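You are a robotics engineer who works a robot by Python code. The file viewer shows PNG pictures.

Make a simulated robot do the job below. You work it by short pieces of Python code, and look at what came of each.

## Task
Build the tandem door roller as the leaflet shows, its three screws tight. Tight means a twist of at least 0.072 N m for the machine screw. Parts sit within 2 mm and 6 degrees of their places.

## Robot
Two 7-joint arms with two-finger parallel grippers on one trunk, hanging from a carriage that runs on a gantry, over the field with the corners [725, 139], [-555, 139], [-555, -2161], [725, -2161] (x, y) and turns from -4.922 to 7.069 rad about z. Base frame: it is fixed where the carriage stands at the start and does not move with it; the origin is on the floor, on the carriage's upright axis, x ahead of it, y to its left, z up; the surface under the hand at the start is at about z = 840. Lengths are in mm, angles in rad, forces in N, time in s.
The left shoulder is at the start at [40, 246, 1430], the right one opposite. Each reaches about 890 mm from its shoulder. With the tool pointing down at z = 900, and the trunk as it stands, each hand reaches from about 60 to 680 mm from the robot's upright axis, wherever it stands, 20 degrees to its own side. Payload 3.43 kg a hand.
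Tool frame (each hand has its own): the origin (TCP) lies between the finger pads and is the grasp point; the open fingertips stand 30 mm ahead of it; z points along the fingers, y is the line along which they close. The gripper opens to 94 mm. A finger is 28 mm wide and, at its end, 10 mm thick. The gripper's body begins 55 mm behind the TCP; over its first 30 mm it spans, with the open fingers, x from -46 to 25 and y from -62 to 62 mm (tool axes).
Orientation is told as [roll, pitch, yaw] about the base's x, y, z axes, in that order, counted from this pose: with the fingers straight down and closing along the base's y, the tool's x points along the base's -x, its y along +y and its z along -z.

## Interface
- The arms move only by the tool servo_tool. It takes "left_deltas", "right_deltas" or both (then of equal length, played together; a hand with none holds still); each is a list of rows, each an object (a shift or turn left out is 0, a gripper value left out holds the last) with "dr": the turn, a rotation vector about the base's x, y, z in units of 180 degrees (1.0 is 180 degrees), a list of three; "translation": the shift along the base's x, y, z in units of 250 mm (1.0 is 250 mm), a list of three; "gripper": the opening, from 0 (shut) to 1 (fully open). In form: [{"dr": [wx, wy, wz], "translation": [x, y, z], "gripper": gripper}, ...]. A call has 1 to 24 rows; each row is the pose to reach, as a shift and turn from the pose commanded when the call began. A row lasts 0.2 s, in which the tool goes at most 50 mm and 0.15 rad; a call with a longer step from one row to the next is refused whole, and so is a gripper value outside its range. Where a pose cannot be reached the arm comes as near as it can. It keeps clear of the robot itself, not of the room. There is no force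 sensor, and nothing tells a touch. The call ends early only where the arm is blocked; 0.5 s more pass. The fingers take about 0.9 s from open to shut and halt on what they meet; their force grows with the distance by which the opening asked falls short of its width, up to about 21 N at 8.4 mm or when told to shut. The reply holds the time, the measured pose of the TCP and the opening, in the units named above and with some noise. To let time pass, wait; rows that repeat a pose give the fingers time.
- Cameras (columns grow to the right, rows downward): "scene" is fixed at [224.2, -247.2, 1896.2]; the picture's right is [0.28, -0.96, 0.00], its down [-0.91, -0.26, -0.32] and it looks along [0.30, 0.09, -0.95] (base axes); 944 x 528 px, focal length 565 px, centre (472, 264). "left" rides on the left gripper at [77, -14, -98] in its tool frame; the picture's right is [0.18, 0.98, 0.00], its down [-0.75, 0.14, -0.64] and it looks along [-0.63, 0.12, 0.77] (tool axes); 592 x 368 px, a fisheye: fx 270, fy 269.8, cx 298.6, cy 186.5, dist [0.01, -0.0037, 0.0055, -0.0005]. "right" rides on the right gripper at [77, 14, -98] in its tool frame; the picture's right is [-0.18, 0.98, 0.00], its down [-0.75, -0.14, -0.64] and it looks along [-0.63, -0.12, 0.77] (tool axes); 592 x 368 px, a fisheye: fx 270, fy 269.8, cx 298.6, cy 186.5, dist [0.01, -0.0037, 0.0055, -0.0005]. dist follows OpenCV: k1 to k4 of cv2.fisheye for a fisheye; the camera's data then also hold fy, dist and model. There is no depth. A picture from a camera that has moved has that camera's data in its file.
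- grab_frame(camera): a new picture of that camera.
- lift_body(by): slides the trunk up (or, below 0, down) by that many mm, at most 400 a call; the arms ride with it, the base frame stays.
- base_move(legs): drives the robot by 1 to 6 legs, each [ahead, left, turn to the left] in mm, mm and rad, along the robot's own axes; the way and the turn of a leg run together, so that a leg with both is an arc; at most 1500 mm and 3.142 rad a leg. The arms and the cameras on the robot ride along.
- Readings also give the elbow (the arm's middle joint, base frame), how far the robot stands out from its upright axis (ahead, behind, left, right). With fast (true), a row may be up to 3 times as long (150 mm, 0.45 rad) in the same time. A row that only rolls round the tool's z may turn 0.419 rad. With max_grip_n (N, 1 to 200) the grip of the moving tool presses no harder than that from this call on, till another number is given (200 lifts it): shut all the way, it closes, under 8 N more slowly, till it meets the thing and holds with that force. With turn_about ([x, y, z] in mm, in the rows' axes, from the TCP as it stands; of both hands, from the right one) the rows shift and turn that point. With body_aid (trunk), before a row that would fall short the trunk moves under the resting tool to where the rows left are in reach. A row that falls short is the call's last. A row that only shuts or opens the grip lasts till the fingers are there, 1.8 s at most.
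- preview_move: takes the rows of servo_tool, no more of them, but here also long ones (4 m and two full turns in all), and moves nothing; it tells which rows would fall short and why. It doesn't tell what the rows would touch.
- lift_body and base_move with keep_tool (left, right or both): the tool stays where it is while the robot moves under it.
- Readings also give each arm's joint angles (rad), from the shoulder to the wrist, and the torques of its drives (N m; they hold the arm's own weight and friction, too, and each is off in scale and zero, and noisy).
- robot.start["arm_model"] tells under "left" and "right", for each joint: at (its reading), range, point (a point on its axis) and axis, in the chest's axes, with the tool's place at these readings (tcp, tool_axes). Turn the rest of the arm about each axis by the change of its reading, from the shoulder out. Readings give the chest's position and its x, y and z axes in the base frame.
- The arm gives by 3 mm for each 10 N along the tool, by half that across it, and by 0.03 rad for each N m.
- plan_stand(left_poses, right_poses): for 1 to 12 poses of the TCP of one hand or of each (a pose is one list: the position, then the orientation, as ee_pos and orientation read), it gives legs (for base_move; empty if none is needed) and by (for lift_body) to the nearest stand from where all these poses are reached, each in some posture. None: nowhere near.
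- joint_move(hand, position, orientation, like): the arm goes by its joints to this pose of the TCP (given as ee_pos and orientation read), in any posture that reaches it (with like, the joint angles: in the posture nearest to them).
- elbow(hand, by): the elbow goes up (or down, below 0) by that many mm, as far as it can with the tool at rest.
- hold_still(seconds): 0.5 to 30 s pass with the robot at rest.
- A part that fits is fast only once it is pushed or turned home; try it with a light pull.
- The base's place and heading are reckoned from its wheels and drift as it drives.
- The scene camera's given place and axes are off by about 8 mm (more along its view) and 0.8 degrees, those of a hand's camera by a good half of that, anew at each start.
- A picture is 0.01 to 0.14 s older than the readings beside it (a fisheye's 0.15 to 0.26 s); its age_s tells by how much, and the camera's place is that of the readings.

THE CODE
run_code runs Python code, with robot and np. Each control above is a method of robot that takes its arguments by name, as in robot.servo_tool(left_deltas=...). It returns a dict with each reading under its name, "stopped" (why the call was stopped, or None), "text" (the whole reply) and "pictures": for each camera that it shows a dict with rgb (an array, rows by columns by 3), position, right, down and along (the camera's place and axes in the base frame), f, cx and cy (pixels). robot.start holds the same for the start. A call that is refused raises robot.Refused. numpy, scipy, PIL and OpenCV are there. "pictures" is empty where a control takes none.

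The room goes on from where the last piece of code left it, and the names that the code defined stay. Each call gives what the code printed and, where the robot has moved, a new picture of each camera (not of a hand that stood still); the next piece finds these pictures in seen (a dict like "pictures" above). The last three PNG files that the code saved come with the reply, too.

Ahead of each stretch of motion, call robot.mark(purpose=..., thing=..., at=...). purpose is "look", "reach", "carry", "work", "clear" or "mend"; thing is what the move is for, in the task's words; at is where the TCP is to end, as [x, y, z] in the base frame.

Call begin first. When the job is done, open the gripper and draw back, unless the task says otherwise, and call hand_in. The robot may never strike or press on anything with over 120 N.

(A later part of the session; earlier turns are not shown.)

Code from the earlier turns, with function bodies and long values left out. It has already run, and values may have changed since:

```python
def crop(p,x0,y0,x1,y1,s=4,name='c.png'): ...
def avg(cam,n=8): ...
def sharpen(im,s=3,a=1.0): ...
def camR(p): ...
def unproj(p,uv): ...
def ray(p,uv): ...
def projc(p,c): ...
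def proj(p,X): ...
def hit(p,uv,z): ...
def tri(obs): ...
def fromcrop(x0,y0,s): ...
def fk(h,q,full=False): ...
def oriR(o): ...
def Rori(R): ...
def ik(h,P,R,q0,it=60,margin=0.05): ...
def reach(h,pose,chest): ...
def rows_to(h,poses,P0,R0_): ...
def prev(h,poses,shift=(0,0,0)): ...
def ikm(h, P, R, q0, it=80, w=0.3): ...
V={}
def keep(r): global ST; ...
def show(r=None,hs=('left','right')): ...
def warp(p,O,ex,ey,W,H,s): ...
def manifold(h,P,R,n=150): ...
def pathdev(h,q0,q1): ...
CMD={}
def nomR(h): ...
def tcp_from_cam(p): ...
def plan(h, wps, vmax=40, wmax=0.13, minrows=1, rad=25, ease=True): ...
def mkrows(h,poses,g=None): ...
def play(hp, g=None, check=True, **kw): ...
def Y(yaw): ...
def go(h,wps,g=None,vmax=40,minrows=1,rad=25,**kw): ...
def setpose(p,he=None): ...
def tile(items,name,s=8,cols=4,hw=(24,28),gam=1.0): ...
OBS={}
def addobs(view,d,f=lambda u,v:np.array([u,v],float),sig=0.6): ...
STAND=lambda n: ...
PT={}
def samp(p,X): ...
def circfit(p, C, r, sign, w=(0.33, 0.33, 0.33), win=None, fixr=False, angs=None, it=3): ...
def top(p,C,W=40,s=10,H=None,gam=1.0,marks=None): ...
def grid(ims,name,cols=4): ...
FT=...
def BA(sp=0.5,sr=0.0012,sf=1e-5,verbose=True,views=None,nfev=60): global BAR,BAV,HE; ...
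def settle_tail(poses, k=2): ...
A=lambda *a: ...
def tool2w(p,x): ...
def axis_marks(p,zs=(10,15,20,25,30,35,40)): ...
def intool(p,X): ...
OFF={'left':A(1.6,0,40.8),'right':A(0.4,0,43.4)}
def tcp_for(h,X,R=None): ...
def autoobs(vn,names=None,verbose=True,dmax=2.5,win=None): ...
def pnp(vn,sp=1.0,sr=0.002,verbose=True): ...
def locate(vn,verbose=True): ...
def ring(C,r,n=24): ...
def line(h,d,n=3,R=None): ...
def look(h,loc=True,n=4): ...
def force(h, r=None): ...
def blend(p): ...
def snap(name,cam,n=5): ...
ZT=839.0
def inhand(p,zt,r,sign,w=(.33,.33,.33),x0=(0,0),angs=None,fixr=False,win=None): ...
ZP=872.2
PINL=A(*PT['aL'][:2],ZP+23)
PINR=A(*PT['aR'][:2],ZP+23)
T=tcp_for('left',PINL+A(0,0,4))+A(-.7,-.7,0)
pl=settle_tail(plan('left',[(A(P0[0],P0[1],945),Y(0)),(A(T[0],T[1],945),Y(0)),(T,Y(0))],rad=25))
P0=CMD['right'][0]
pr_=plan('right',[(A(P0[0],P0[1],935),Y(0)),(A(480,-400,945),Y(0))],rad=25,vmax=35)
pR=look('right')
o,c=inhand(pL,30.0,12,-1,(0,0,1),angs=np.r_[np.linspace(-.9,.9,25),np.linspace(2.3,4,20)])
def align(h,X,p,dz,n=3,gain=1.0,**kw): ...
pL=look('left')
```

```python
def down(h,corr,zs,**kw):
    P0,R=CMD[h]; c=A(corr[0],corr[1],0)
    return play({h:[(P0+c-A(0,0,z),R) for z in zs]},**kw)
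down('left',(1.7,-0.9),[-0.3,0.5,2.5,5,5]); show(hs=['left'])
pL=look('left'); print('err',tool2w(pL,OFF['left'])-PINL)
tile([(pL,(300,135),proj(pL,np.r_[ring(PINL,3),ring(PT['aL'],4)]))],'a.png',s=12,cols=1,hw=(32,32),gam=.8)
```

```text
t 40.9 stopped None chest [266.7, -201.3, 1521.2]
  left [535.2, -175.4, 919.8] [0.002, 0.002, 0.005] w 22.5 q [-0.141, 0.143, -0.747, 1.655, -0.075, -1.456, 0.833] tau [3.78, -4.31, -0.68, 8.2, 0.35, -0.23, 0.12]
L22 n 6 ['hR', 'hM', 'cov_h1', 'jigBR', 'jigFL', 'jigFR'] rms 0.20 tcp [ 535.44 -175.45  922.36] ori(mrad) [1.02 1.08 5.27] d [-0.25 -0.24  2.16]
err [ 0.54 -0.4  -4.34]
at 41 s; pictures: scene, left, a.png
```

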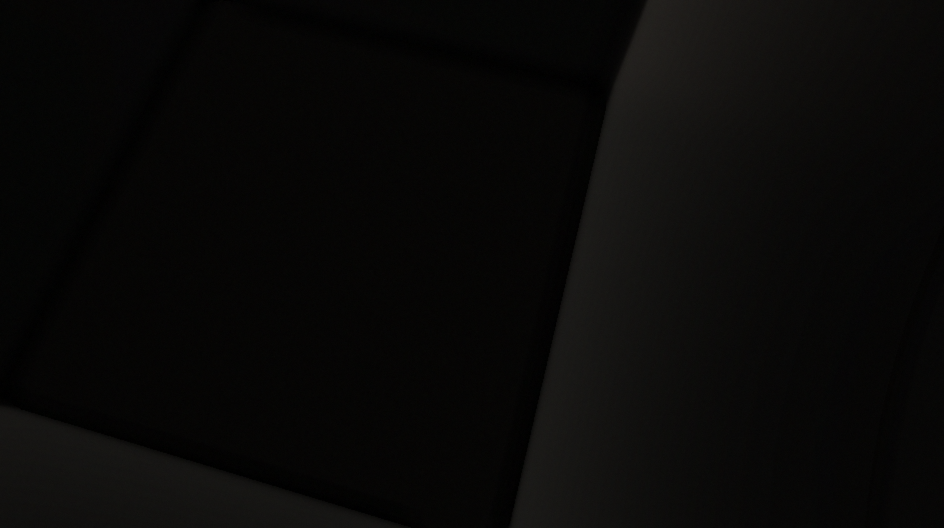

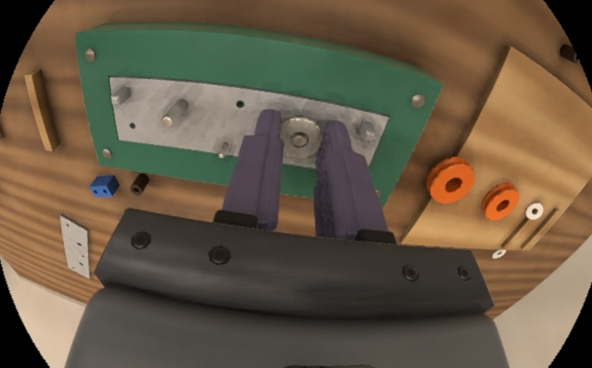

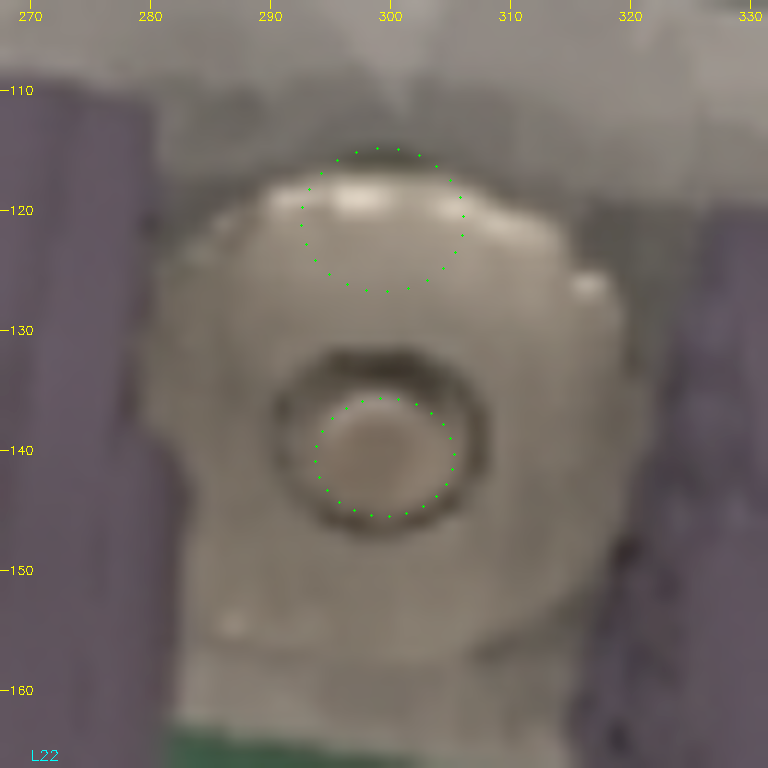

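```python
def tail(poses,start=None):
    # exponential run-out so that the last half second is nearly still
    b=poses[-1]; a=poses[-2] if len(poses)>1 else start
    d=a[0]-b[0]; L=np.linalg.norm(d); 
    if L<1e-6: return poses+[b]
    rem=[x for x in [min(L*0.3,4),min(L*0.08,0.8),0.12] ]
    return poses[:-1]+[(b[0]+d/L*r,b[1]) for r in rem]+[b]
P0=CMD['left'][0]; Pd=P0+A(-.3,.2,-16.4)
ps=[(P0+(Pd-P0)*f,Y(0)) for f in [.4,.8,.95,1,1,1]]
play({'left':ps},{'left':[0,0,0,0,30,30]}); show(hs=['left'])
pL=look('left')
W=A(*PT['wash3'][:2],886)+A(2.5,0,0)
robot.mark(purpose='reach',thing='washer',at=[float(x) for x in W])
pl=tail(plan('left',[(A(Pd[0],Pd[1],945),Y(0)),(A(W[0],W[1],925),Y(0)),(W,Y(0))],rad=20))
play({'left':pl},{'left':[30,30,30,36]}); show(hs=['left'])
pL2=look('left'); pR=look('right')
c=circfit(pL2,[*PT['wash3'][:2],ZT+2],12,-1,w=(0,0,1)); print(c['C'],c['r'],c['mad'],c['inl'],'in tool',intool(pL2,c['C']))
tile([(pL,(300,135)),(pL2,(300,125),proj(pL2,c['E'])),(pR,proj(pR,PINL-A(0,0,15)))],'a.png',s=7,cols=3,hw=(36,36),gam=.8)
```

```text
t 42.6 stopped None chest [266.7, -201.4, 1521.2]
  left [536.1, -173.8, 902.7] [0.002, 0.002, 0.005] w 30.3 q [-0.131, 0.136, -0.749, 1.599, -0.072, -1.412, 0.833] tau [3.42, -2.76, -0.03, 7.51, 0.36, -0.22, 0.09]
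L23 n 3 ['hR', 'hM', 'jigFL'] rms 0.15 tcp [ 536.08 -175.16  904.05] ori(mrad) [0.89 1.74 3.84] d [-0.4  -0.68  0.37]
t 45.8 stopped None chest [266.4, -201.4, 1519.7]
  left [684.3, 154.5, 886.9] [0.0, 0.0, 0.005] w 35.9 q [0.044, 0.117, 0.243, 1.283, -0.452, -1.33, 0.192] tau [8.63, 4.51, 0.31, 7.92, 0.29, -0.25, 0.11]
L24 n 0 [] rms nan tcp [685.06 153.86 886.88] ori(mrad) [0. 0. 5.] d [0. 0. 0.]
R18 n 5 ['hL', 'hR', 'hM', 'jigBR', 'jigFR'] rms 0.11 tcp [ 481.81 -401.11  943.77] ori(mrad) [-0.76  0.41  5.06] d [-0.43 -0.4  -0.35]
[680.64 152.92 841.  ] 11.905139558436959 0.17422584473661215 0.9305555555555556 in tool [ 4.43 -0.91 45.88]
at 46 s; pictures: scene, left, a.png
```

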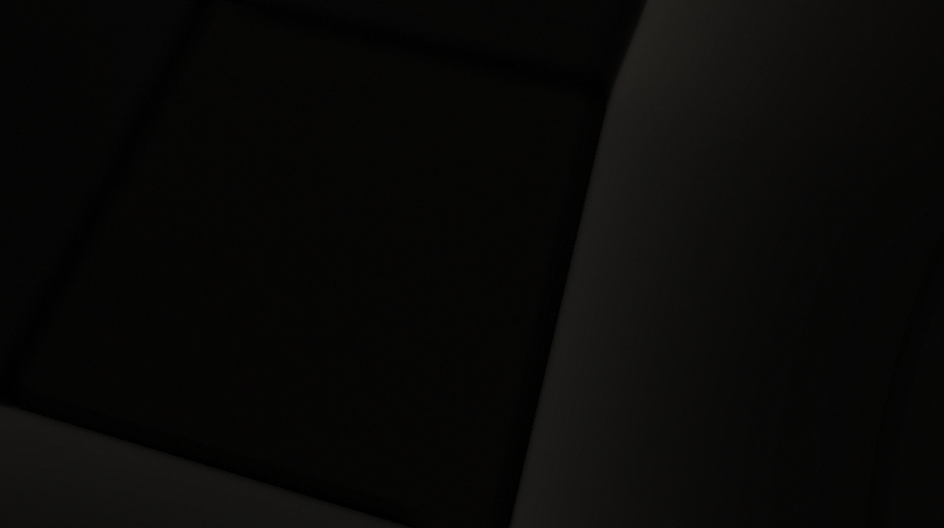

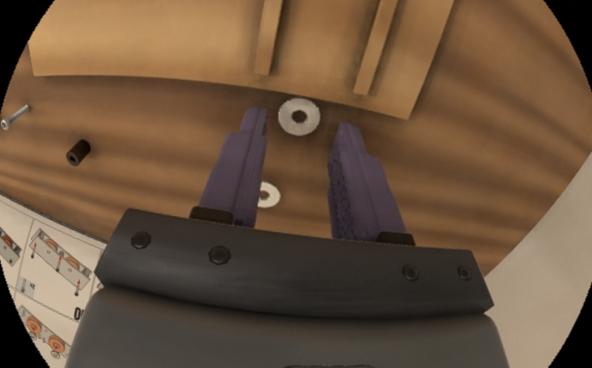

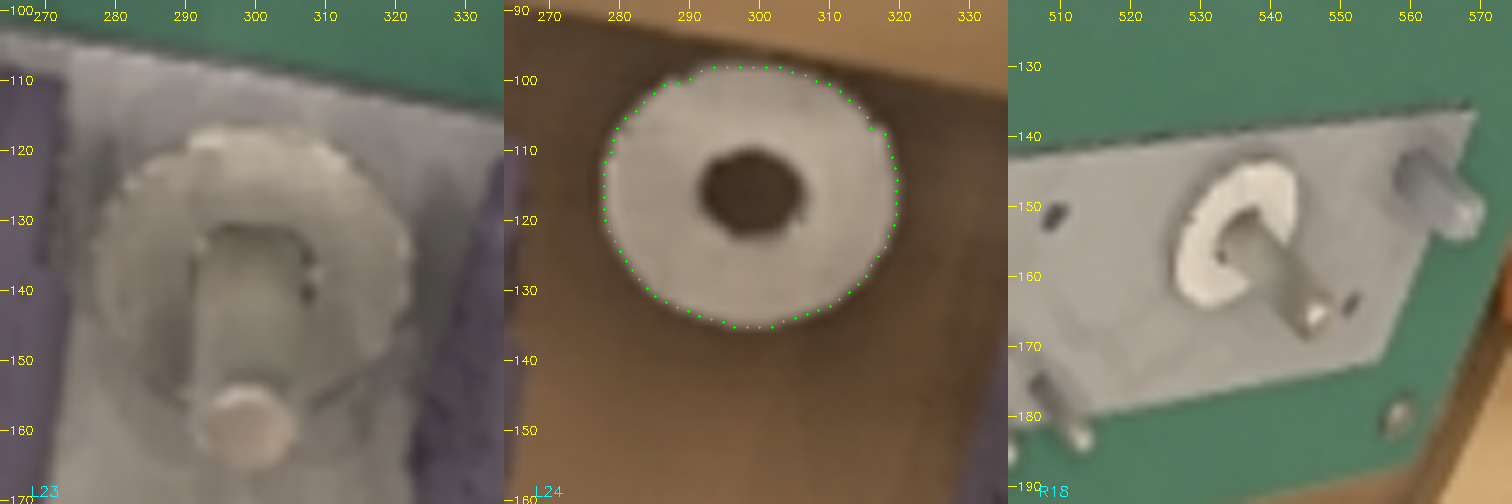

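```python
FT.pop('wash3')
robot.mark(purpose='reach',thing='washer',at=[683.3,153,870.5])
P0=CMD['left'][0]; Pd=P0+A(-1.8,-0.9,-17.2)
ps=[(P0+(Pd-P0)*f,Y(0)) for f in [.4,.8,.95,1,1,1]]
play({'left':ps},{'left':[36,36,34,34,34,0]}); show(hs=['left']); print(CMD['left'][0])
pL=look('left')
WANG=np.r_[np.linspace(-.9,.9,25),np.linspace(2.3,4,20)]
o,c=inhand(pL,30.0,12,-1,(0,0,1),x0=(2.6,0),angs=WANG)
tile([(pL,(300,135),proj(pL,c['E']))],'a.png',s=10,cols=1,hw=(36,36),gam=.8)
```

```text
t 47.3 stopped None chest [266.5, -201.3, 1519.7]
  left [681.0, 153.3, 870.6] [0.002, 0.0, 0.005] w 22.6 q [0.051, 0.133, 0.209, 1.223, -0.424, -1.276, 0.192] tau [8.01, 4.16, 0.2, 6.73, 0.2, -0.16, 0.1]
[681.68 151.96 868.8 ]
L25 n 0 [] rms nan tcp [682.35 152.5  870.18] ori(mrad) [2. 0. 5.] d [0. 0. 0.]
inhand [ 0.55  0.46 30.  ] r 11.94 mad 0.23 inl 0.67
at 47 s; pictures: scene, left, a.png
```

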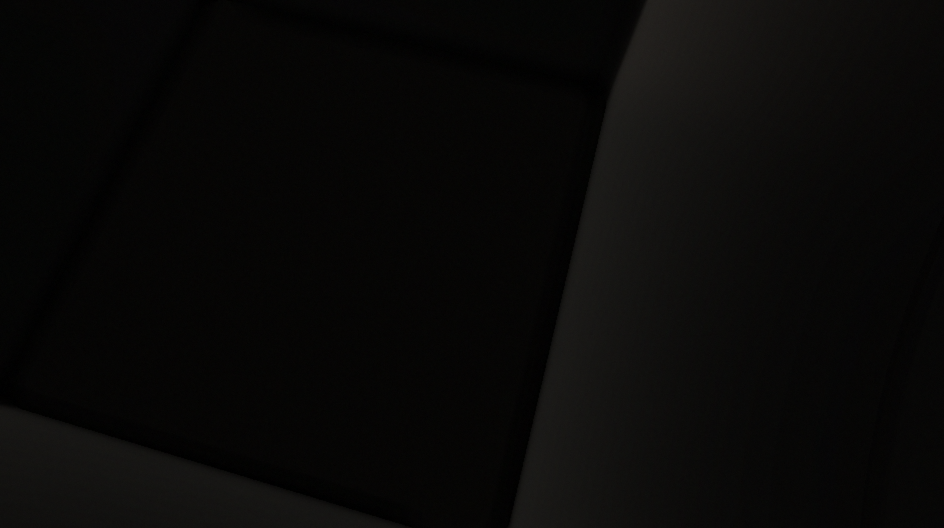

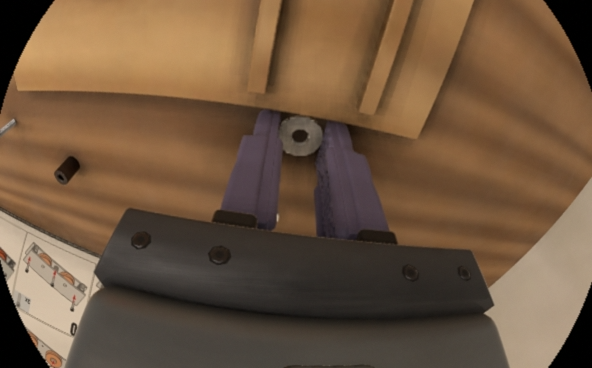

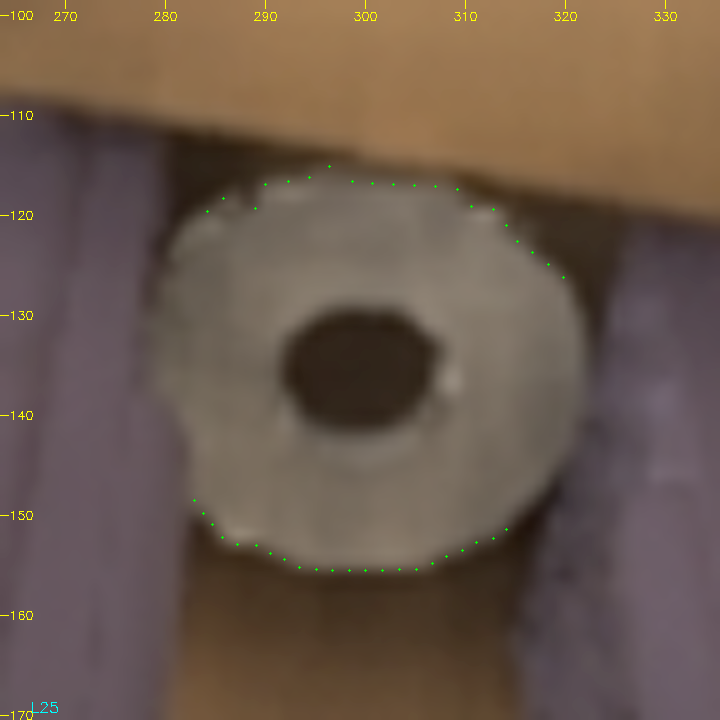

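```python
OFF['left']=A(0.8,0.1,31.5)
def carry(h,X,dz,R=None,zc=945,bias=(0,0,0),via=(),other=None,g=None,vmax=40):
    R=CMD[h][1] if R is None else R
    T=tcp_for(h,X+A(0,0,dz),R)+np.asarray(bias,float); P0,Ra=CMD[h]
    ps=tail(plan(h,[(A(P0[0],P0[1],zc),Ra)]+list(via)+[(A(T[0],T[1],max(zc,T[2]+10)),R),(T,R)],rad=25,vmax=vmax))
    hp={h:ps}; hp.update(other or {}); play(hp,g); show(hs=list(hp))
    p=look(h); e=tool2w(p,OFF[h])-X; print('err',e,'cmd-vis',CMD[h][0]-p['tcp'][0]); return p,e
robot.mark(purpose='carry',thing='washer',at=[536,-247,904])
pL,e=carry('left',PINR,3.5,bias=(-.3,-.3,0))
tile([(pL,(300,130),proj(pL,np.r_[ring(PINR,3),ring(PT['aR'],4)]))],'a.png',s=12,cols=1,hw=(32,32),gam=.8)
```

```text
t 50.9 stopped None chest [266.4, -201.5, 1519.7]
  left [536.7, -248.0, 930.9] [0.0, 0.002, 0.005] w 22.6 q [-0.028, 0.038, -0.895, 1.536, -0.054, -1.489, 0.951] tau [4.55, -6.43, -0.5, 8.19, 0.36, -0.22, 0.14]
L26 n 6 ['hL', 'hR', 'hM', 'cov_h1', 'jigBR', 'jigFR'] rms 0.17 tcp [ 536.67 -248.09  930.46] ori(mrad) [-0.53  1.08  5.25] d [-0.   -0.07  0.19]
err [ 0.39 -0.82  3.77] cmd-vis [-0.73  0.5  -0.26]
at 51 s; pictures: scene, left, a.png
```

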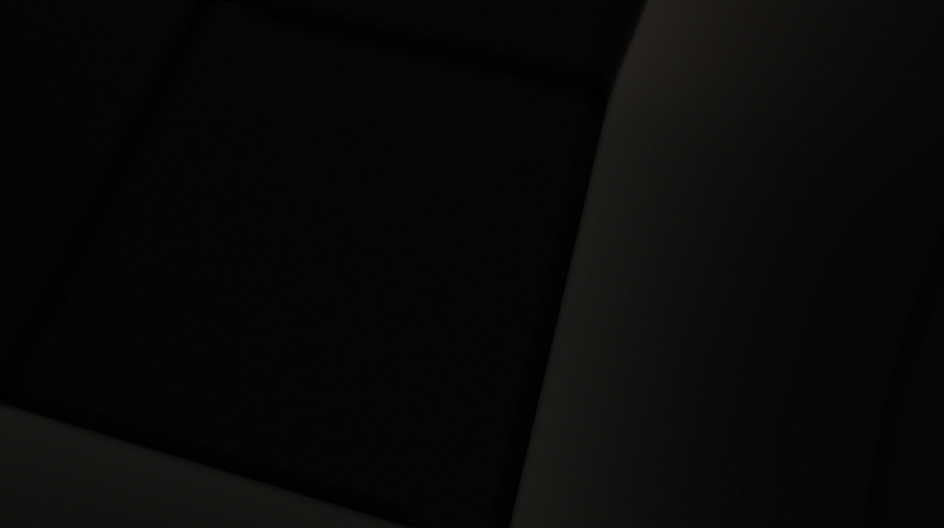

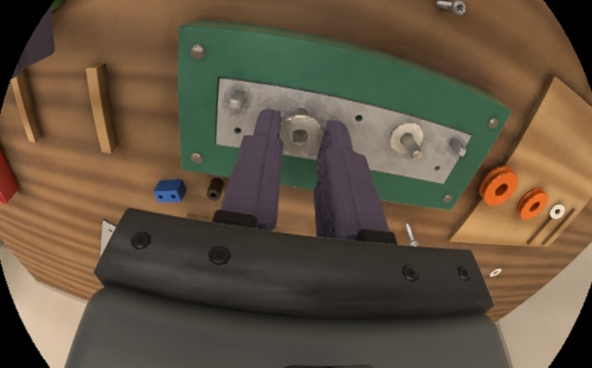

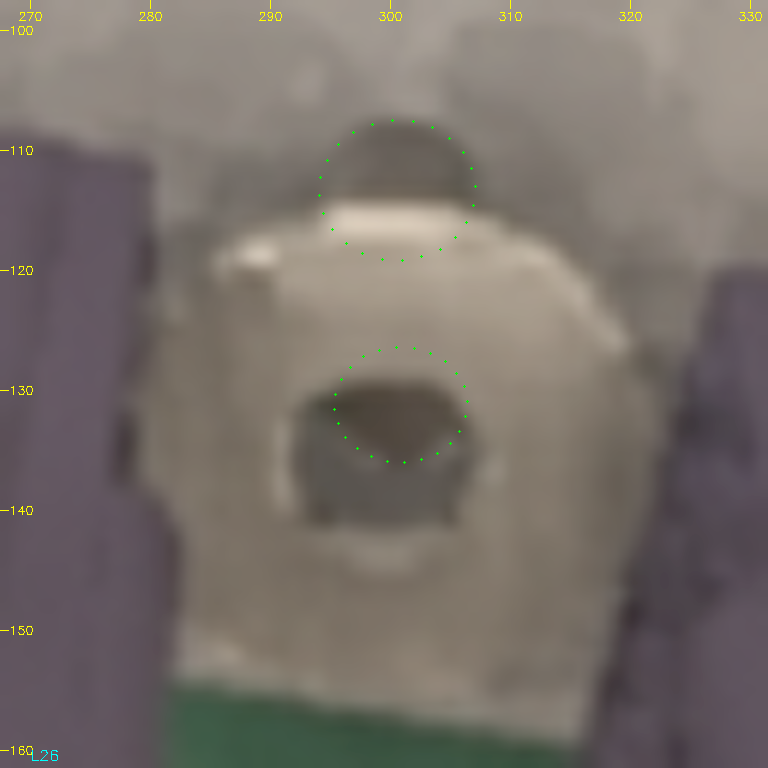

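```python
down('left',(-0.4,0.8),[1.5,3.3,5,8,15,22,25.5,26.6,26.6]); show(hs=['left'])
pL=look('left'); print('err',tool2w(pL,OFF['left'])-A(*PT['aR'][:2],ZP))
tile([(pL,(300,140))],'a.png',s=10,cols=1,hw=(36,36),gam=.8)
```

```text
t 52.8 stopped None chest [266.4, -201.4, 1519.7]
  left [535.6, -245.9, 903.6] [0.0, 0.002, 0.005] w 22.6 q [-0.017, 0.031, -0.901, 1.452, -0.049, -1.417, 0.949] tau [4.38, -7.35, -0.46, 8.19, 0.22, -0.4, 0.09]
L27 n 5 ['hL', 'hR', 'hM', 'jigBR', 'jigFR'] rms 0.12 tcp [ 536.01 -247.03  905.12] ori(mrad) [-0.88  1.33  6.28] d [ 0.15 -0.57  1.12]
err [-0.27  0.23  1.42]
at 53 s; pictures: scene, left, a.png
```

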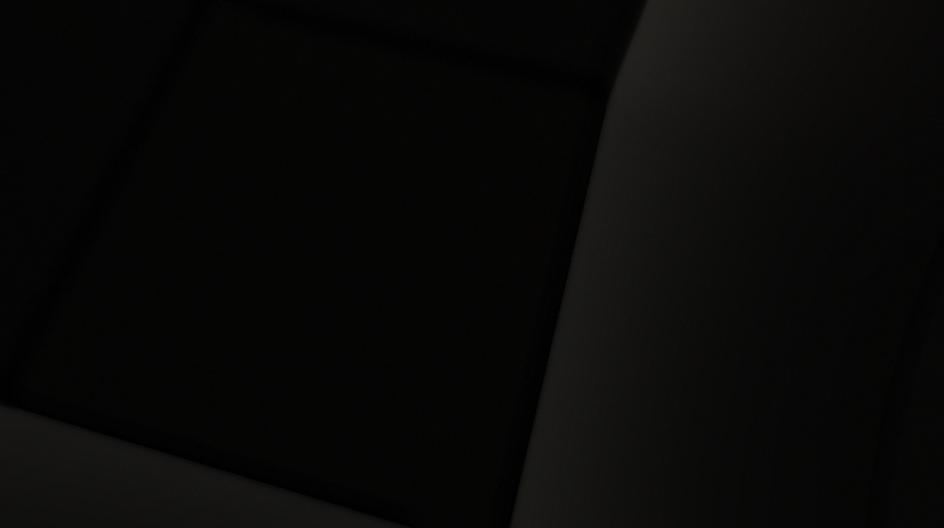

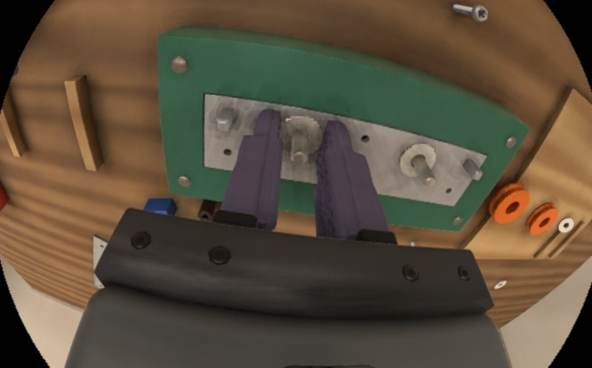

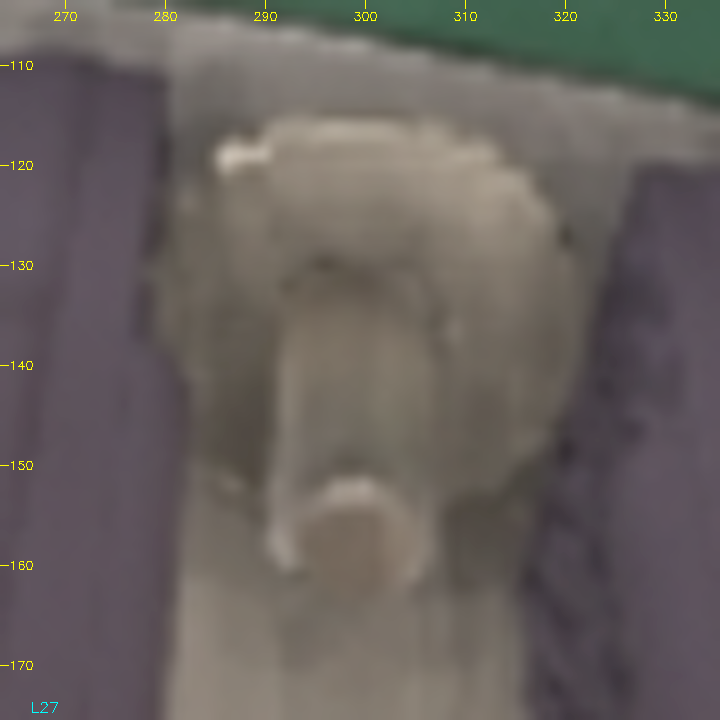

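```python
robot.mark(purpose='clear',thing='washer',at=[535.5,-246.8,945])
play({'left':[CMD['left']]},{'left':30})
P0=CMD['left'][0]; B=A(400.5,72,893)
pl=tail(plan('left',[(A(P0[0],P0[1],945),Y(0)),(A(B[0]+8,B[1]-15,935),Y(0)),(B,Y(0))],rad=20))
T=tcp_for('right',PINR+A(0,0,3.5))+A(-1,0,0)
pr_=[CMD['right']]*5+tail(plan('right',[(A(T[0],T[1],948),Y(0)),(T,Y(0))],vmax=30,rad=12))
robot.mark(purpose='carry',thing='bush',at=[float(x) for x in T])
play({'left':pl,'right':pr_},{'left':[30,30,30,27]}); show()
pL=look('left'); pR=look('right')
e=tool2w(pR,OFF['right'])-PINR; print('err',e)
cb=circfit(pL,[400.5,72,850.7],8,-1,w=(1,0,-1)); print(cb['C'],cb['r'],cb['mad'],cb['inl'],intool(pL,cb['C']))
def cyl(p,o,r,h): return np.r_[ring(tool2w(p,o),r,36),ring(tool2w(p,o-A(0,0,h)),r,36)]
tile([(pR,(290,152),proj(pR,np.r_[cyl(pR,OFF['right'],8,11.7),ring(PINR,3),ring(PT['aR']+A(0,0,1.5),4)])),(pL,(300,125),proj(pL,cb['E']))],'a.png',s=12,cols=2,hw=(32,32),gam=.7)
```

```text
t 57.2 stopped None chest [266.4, -201.4, 1519.5]
  left [401.0, 73.3, 892.9] [0.004, 0.002, 0.003] w 26.7 q [-0.768, 0.316, -0.052, 1.929, -0.415, -1.094, 0.634] tau [-5.0, 3.65, 0.72, 7.0, 0.28, -0.36, 0.1]
  right [534.7, -248.5, 936.5] [0.0, 0.0, 0.004] w 14.6 q [0.611, 0.356, -1.47, 1.616, -1.265, -0.89, 2.635] tau [11.68, -2.47, 5.15, 5.28, 0.1, 0.17, 0.1]
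L28 n 0 [] rms nan tcp [401.75  73.2  893.16] ori(mrad) [4. 2. 3.] d [0. 0. 0.]
R19 n 5 ['hL', 'hM', 'jigBR', 'jigFL', 'jigFR'] rms 0.16 tcp [ 535.68 -248.24  935.42] ori(mrad) [-0.83 -0.16  4.84] d [0.49 0.53 0.13]
err [-0.35 -1.08  3.52]
[400.62  71.63 850.7 ] 8.131549005118261 0.22044116634998098 0.8472222222222222 [ 1.05 -1.74 42.46]
at 57 s; pictures: scene, right, left, a.png
```

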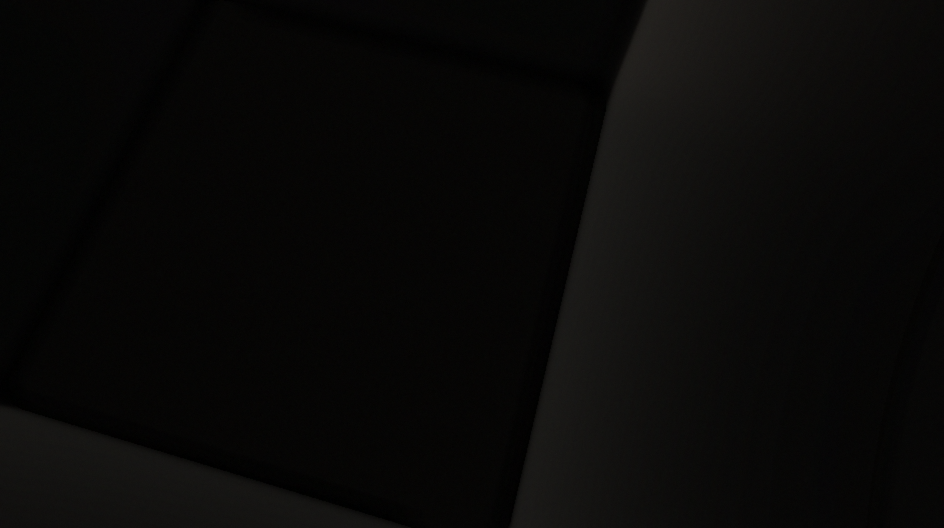

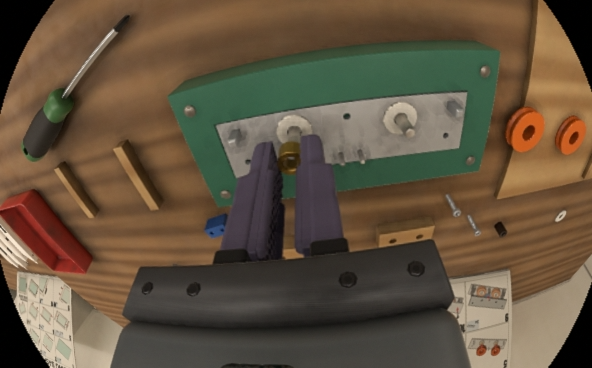

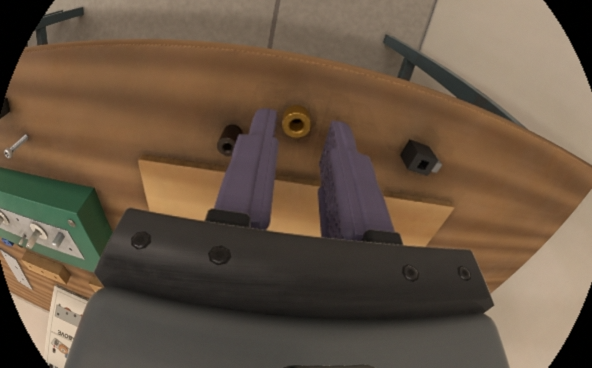

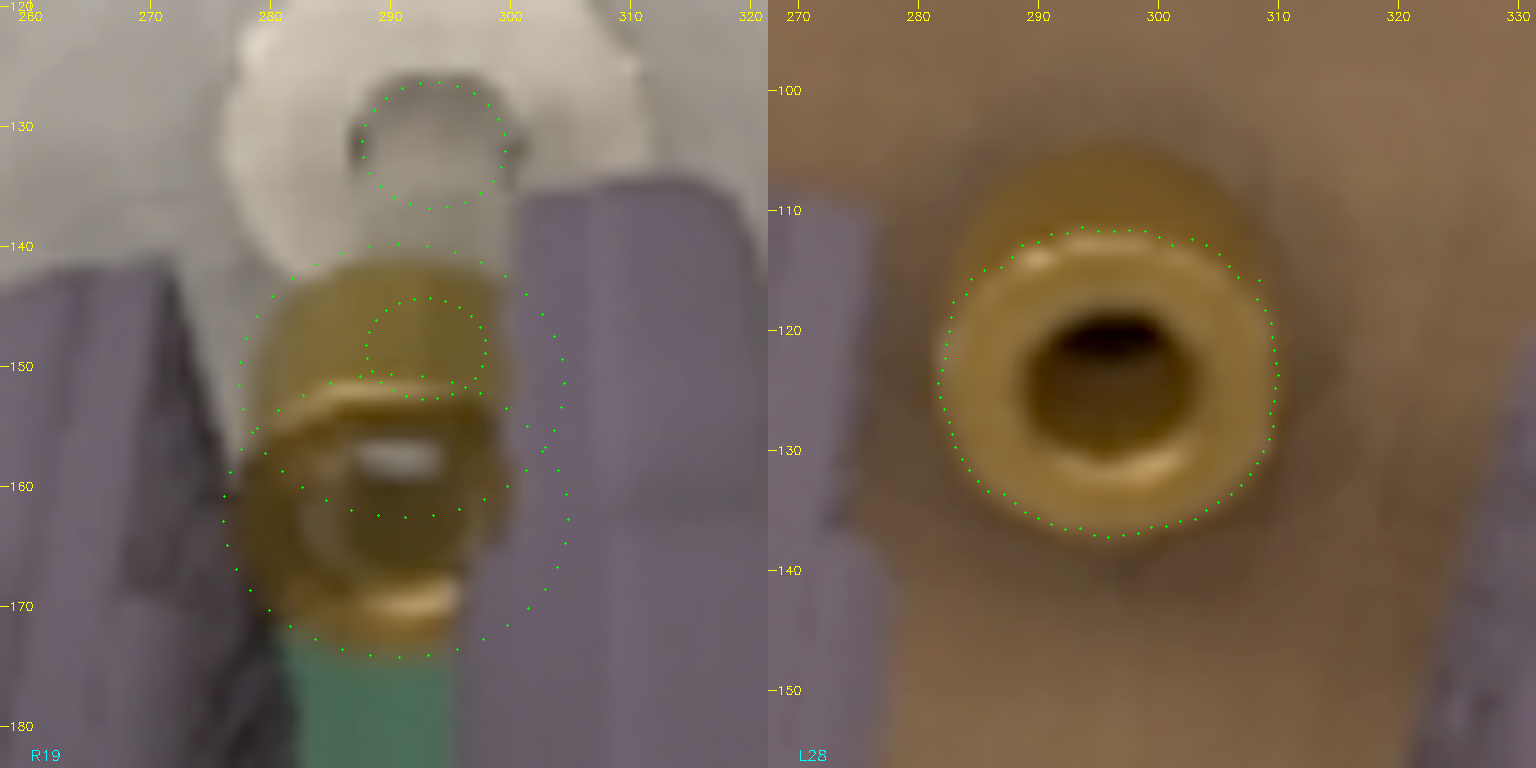

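```python
def dps(h,corr,zs):
    P0,R=CMD[h]; c=A(corr[0],corr[1],0); return [(P0+c-A(0,0,z),R) for z in zs]
pr_=dps('right',(0.3,1.1),[1.2,2.8,4.5,7.5,14,21,24.5,25.6,25.6])
pl=dps('left',(-1.0,-1.7),[5,12,16,17.7,17.7,17.7,17.7,17.7,17.7])
play({'left':pl,'right':pr_},{'left':[27,27,27,27,27,0]}); show()
pL=look('left'); pR=look('right')
print('err',tool2w(pR,OFF['right'])-A(*PT['aR'][:2],ZP+1.6),CMD['right'][0]-pR['tcp'][0])
OL=A(0,0,pL['tcp'][0][2]-ZT); print(OL)
tile([(pR,(290,158),proj(pR,np.r_[cyl(pR,OFF['right'],8,11.7),ring(PINR,3)])),(pL,(300,135),proj(pL,cyl(pL,OL,8,11.7)))],'a.png',s=12,cols=2,hw=(32,32),gam=.7)
```

```text
t 59.1 stopped None chest [266.3, -201.7, 1520.0]
  left [399.4, 70.9, 875.3] [0.002, 0.002, 0.005] w 14.8 q [-0.742, 0.332, -0.098, 1.864, -0.356, -1.056, 0.613] tau [-4.79, 3.95, 0.34, 6.59, 0.24, -0.34, 0.08]
  right [536.5, -245.8, 911.0] [-0.002, 0.004, 0.006] w 14.7 q [0.609, 0.342, -1.513, 1.539, -1.15, -0.867, 2.541] tau [12.0, -2.17, 5.17, 3.21, 0.7, -0.04, 0.14]
L29 n 0 [] rms nan tcp [399.69  71.04 875.22] ori(mrad) [2. 2. 5.] d [0. 0. 0.]
R20 n 3 ['hL', 'hM', 'jigFL'] rms 0.14 tcp [ 535.82 -246.62  911.45] ori(mrad) [-0.36  4.09  4.38] d [-0.88 -0.17  0.71]
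err [-0.37  0.56  0.96] [-0.48  0.52 -1.65]
[ 0.    0.   36.22]
at 59 s; pictures: scene, right, left, a.png
```

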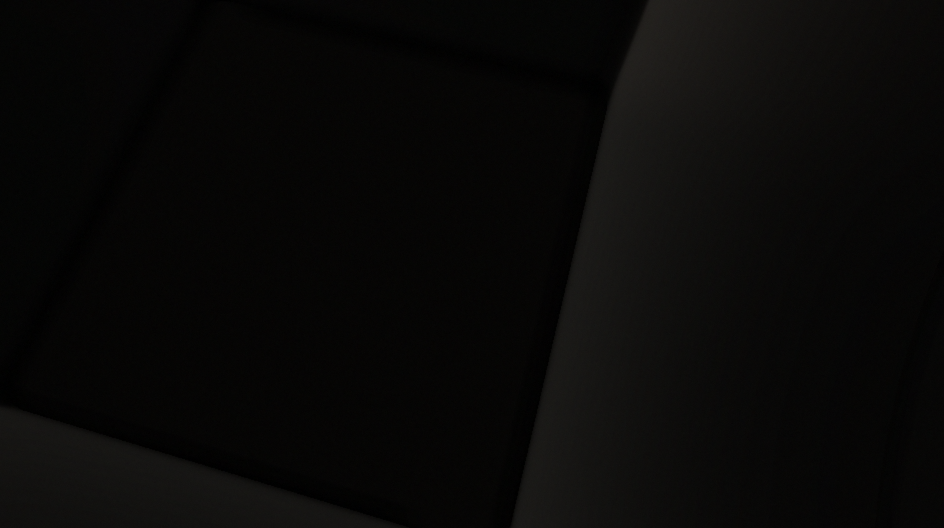

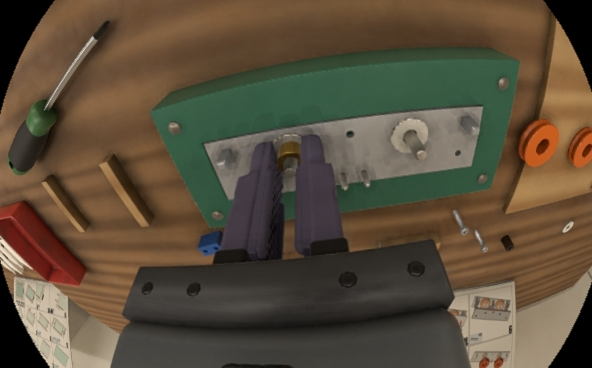

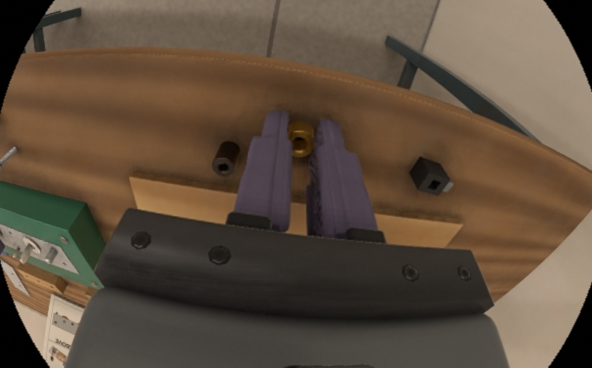

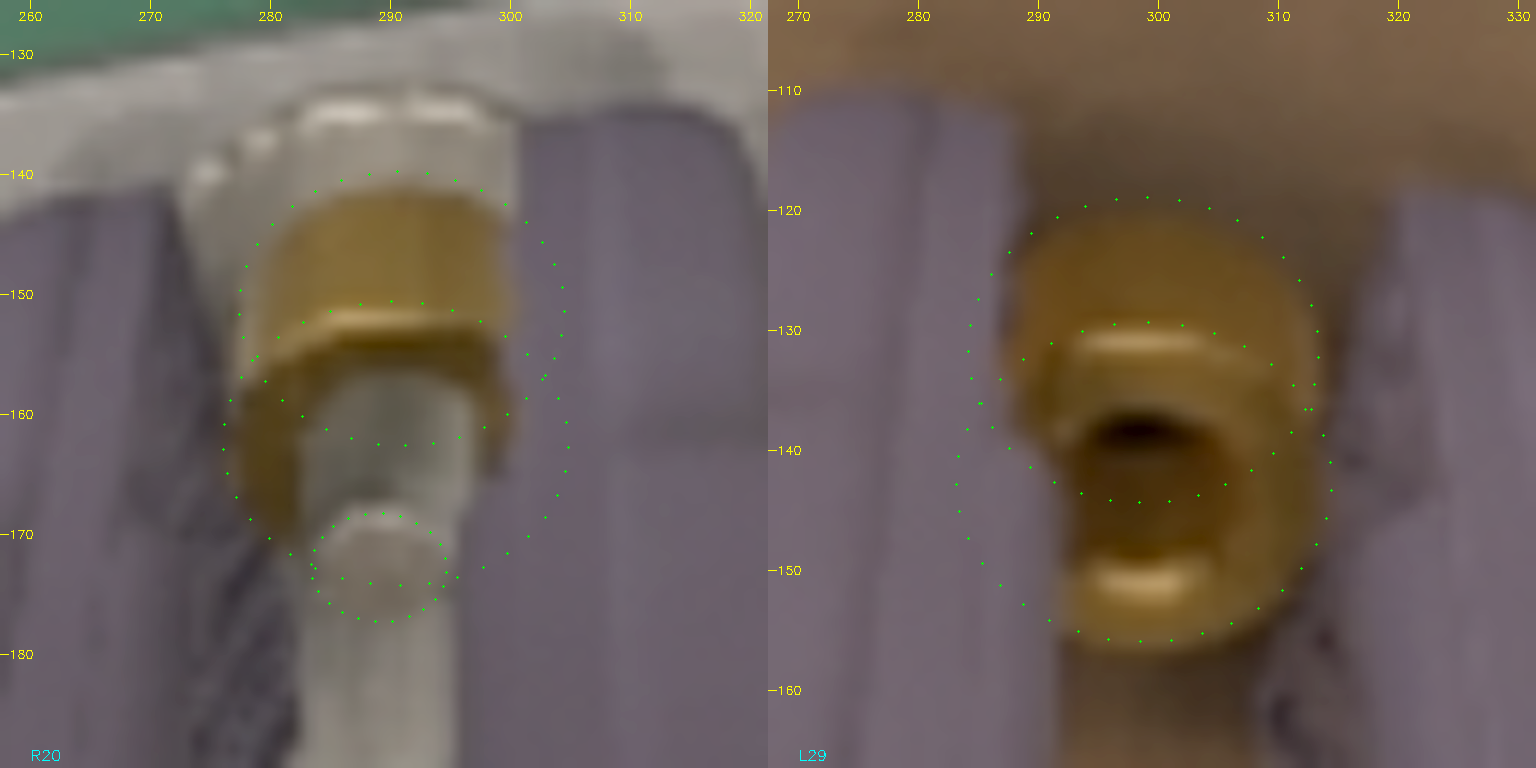

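```python
OFF['left']=A(-0.5,0,36.2)
robot.mark(purpose='clear',thing='bush',at=[535.5,-246,945])
play({'right':line('right',[0,-.4,0.8],1)},{'right':24})
P0=CMD['right'][0]
pr_=plan('right',[(A(P0[0],P0[1],945),Y(0)),(A(605,-410,945),Y(0))],rad=18,vmax=35)
robot.mark(purpose='carry',thing='bush',at=[535,-175,910])
pL,e=carry('left',PINL,3.5,bias=(-.5,0,0),other={'right':pr_},zc=948)
pR=look('right')
tile([(pL,(300,130),proj(pL,np.r_[cyl(pL,OFF['left'],8,11.7),ring(PINL,3),ring(PT['aL']+A(0,0,1.5),4)])),(pR,proj(pR,PINR-A(0,0,12)))],'a.png',s=12,cols=2,hw=(32,32),gam=.7)
```

```text
t 63.0 stopped None chest [266.4, -201.5, 1519.6]
  left [535.4, -173.5, 934.8] [0.002, 0.002, 0.005] w 14.8 q [-0.145, 0.147, -0.724, 1.702, -0.183, -1.497, 0.92] tau [3.72, -3.4, -0.6, 8.36, 0.32, -0.22, 0.12]
  right [605.9, -411.8, 944.2] [0.0, -0.004, -0.001] w 23.6 q [0.674, 0.747, -1.393, 1.682, -1.114, -0.665, 2.288] tau [13.53, 3.8, 6.04, 3.62, -0.02, 0.17, 0.06]
L30 n 7 ['hL', 'hR', 'hM', 'cov_h1', 'jigBR', 'jigFL', 'jigFR'] rms 0.22 tcp [ 535.48 -174.89  935.56] ori(mrad) [1.32 1.44 4.76] d [-0.24 -0.71  1.16]
err [0.46 0.17 4.16] cmd-vis [-1.01 -0.12 -0.66]
R21 n 8 ['hR', 'b2a', 'b2b', 'b3a', 'b3b', 'b3c', 'cov_h1', 'jigBR'] rms 0.12 tcp [ 606.31 -412.23  944.22] ori(mrad) [-0.14 -5.49 -0.19] d [-0.58  0.22  0.55]
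at 63 s; pictures: scene, right, left, a.png
```

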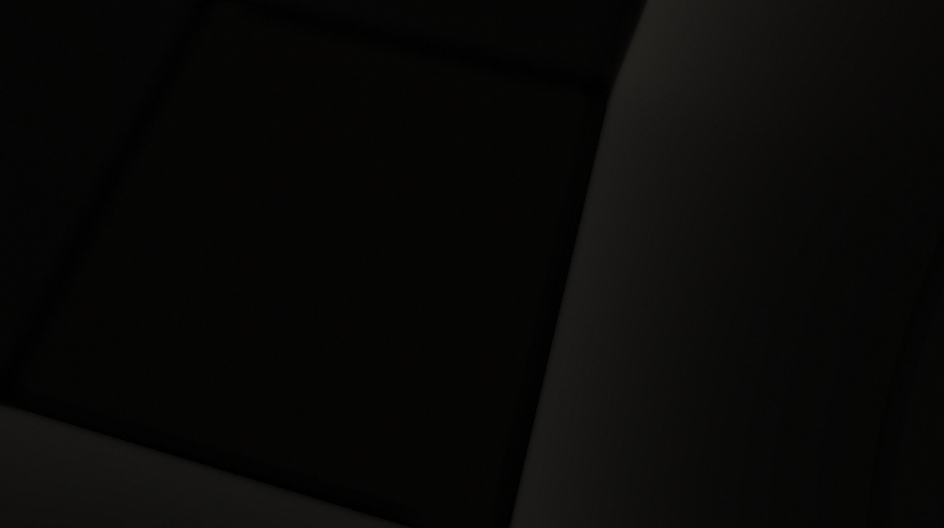

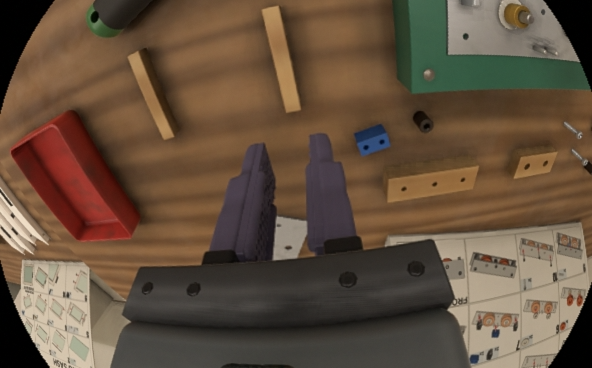

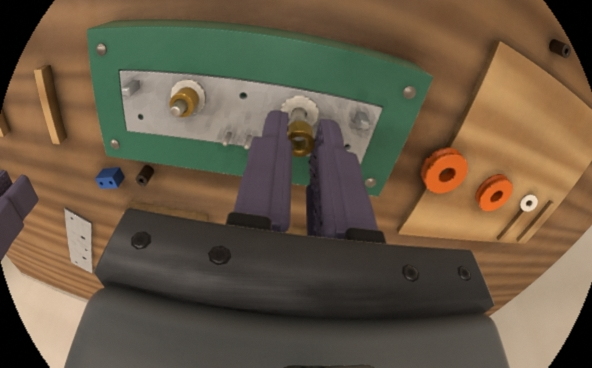

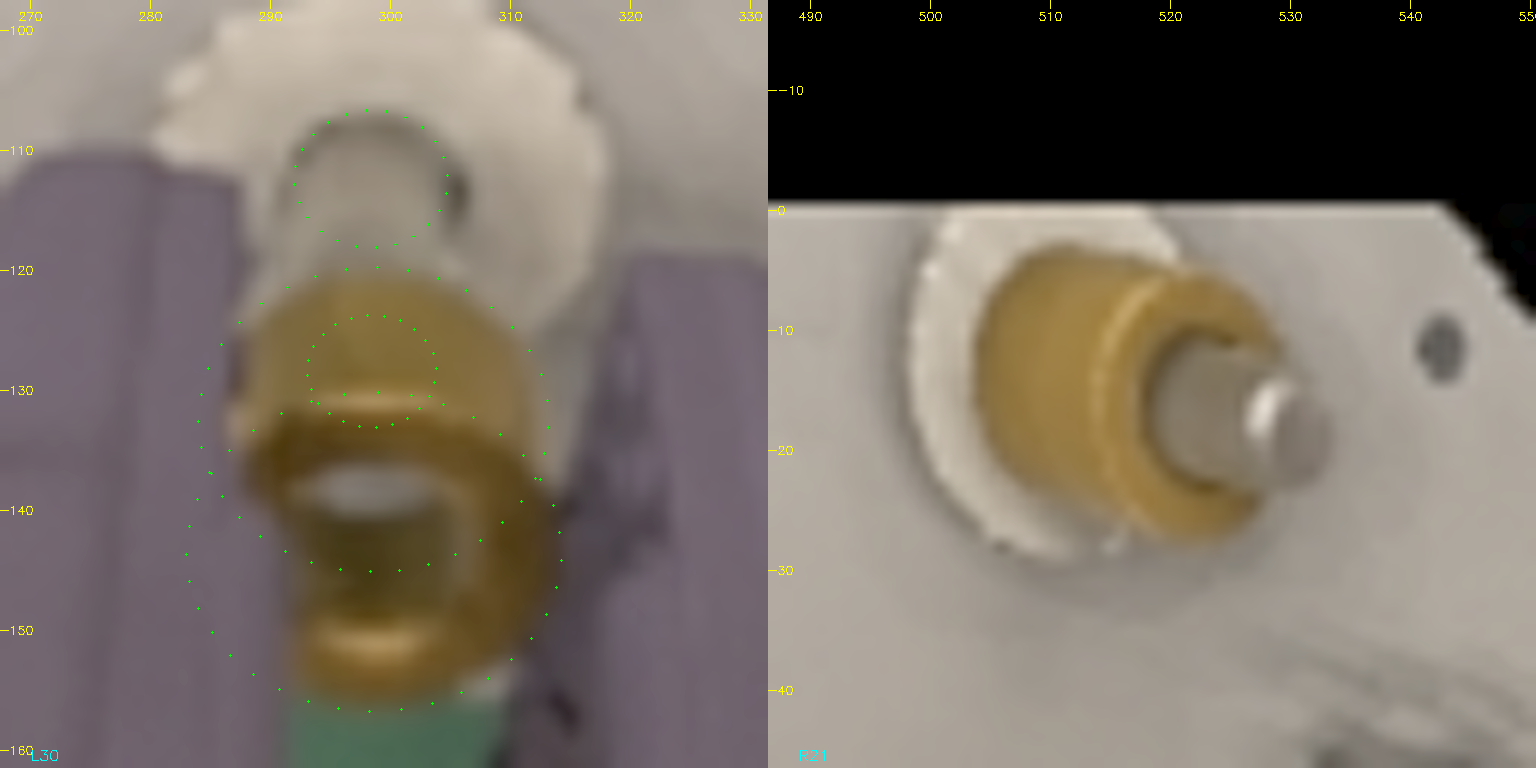

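```python
down('left',(-0.2,-0.1),[1.5,3.3,5,8,15,22,25,25.7,25.7]); show(hs=['left'])
pL=look('left'); print('err',tool2w(pL,OFF['left'])-A(*PT['aL'][:2],ZP+1.6),CMD['left'][0]-pL['tcp'][0])
tile([(pL,(300,140),proj(pL,np.r_[ring(PINL,3)]))],'a.png',s=10,cols=1,hw=(36,36),gam=.8)
```

```text
t 64.9 stopped None chest [266.3, -201.3, 1519.7]
  left [535.2, -174.4, 911.6] [0.002, 0.002, 0.003] w 14.8 q [-0.126, 0.147, -0.742, 1.627, -0.173, -1.433, 0.923] tau [3.47, -3.4, -0.01, 6.44, 0.37, 0.08, 0.11]
L31 n 5 ['hR', 'hM', 'cov_h1', 'jigFL', 'jigFR'] rms 0.20 tcp [ 535.03 -175.41  911.81] ori(mrad) [1.58 1.51 3.63] d [-0.58 -0.34  0.12]
err [ 0.01 -0.34  1.81] [-0.76  0.3  -2.61]
at 65 s; pictures: scene, left, a.png
```

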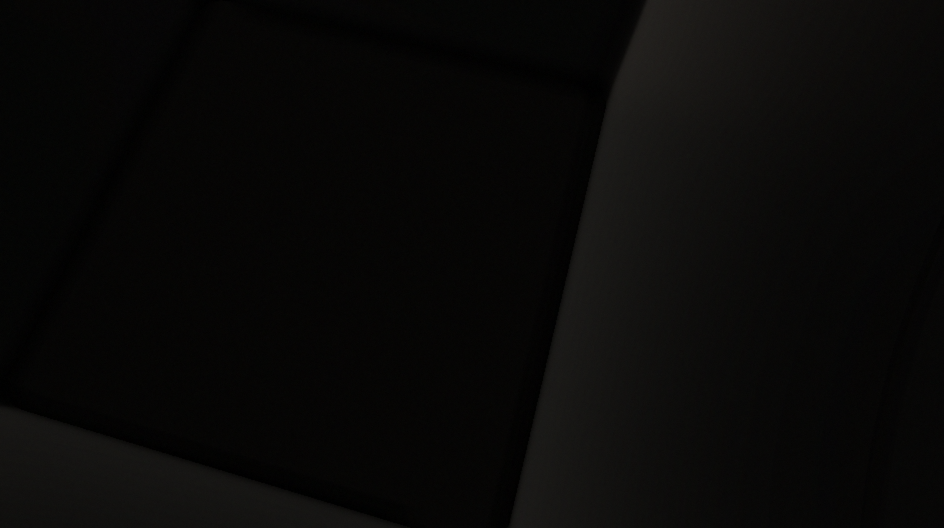

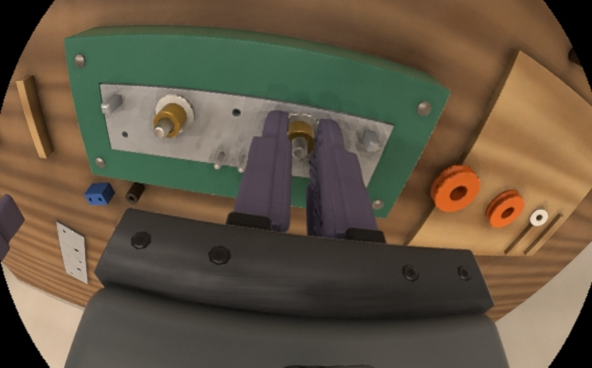

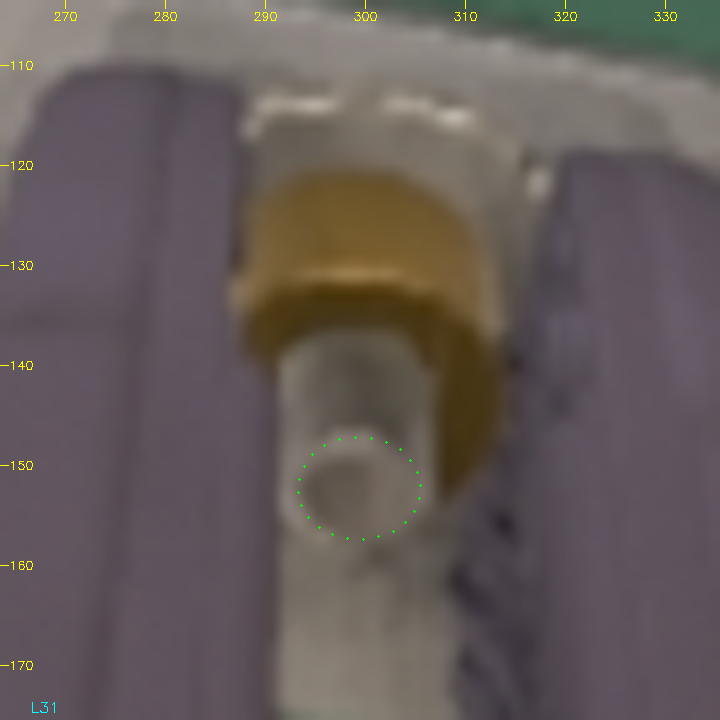

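```python
robot.mark(purpose='clear',thing='bush',at=[535,-175,945])
play({'left':line('left',[0.3,0,2],1)},{'left':24})
P0=CMD['left'][0]; Wh=A(*PT['wheelA'][:2],900); R=Y(-np.pi/2)
robot.mark(purpose='reach',thing='wheel',at=[float(x) for x in Wh])
pl=tail(plan('left',[(A(P0[0],P0[1],942),Y(0)),(A(Wh[0],Wh[1],935),R),(Wh,R)],rad=15,wmax=.145))
play({'left':pl},{'left':[24,24,24,56]}); show(hs=['left'])
pL=look('left')
cw=circfit(pL,[*PT['wheelA'][:2],858.4],22,-1,w=(1,0,-1)); print(cw['C'],cw['r'],cw['mad'],cw['inl'],intool(pL,cw['C']))
ci=circfit(pL,[*PT['wheelA'][:2],858.4],8.2,1,w=(1,0,0)); print(ci['C'],ci['r'],ci['mad'],ci['inl'],intool(pL,ci['C']))
tile([(pL,(300,115),proj(pL,np.r_[cw['E'],ci['E']]))],'a.png',s=8,cols=1,hw=(60,55),gam=.8)
```

```text
t 69.1 stopped None chest [266.4, -201.5, 1520.1]
  left [568.7, -33.5, 901.1] [0.004, 0.002, -1.567] w 55.8 q [-0.096, 0.333, -0.421, 1.618, -0.963, -1.255, -0.164] tau [4.92, 2.8, 1.98, 7.35, 0.26, -0.24, 0.12]
L32 n 0 [] rms nan tcp [569.25 -33.22 901.13] ori(mrad) [    4.     2. -1567.] d [0. 0. 0.]
[568.89 -34.05 858.4 ] 21.8770344144021 0.23295768488790108 0.7916666666666666 [-0.91 -0.53 42.72]
[569.05 -34.44 858.4 ] 8.5733063541141 0.3281981353887253 0.7222222222222222 [-1.3  -0.38 42.72]
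at 69 s; pictures: scene, left, a.png
```

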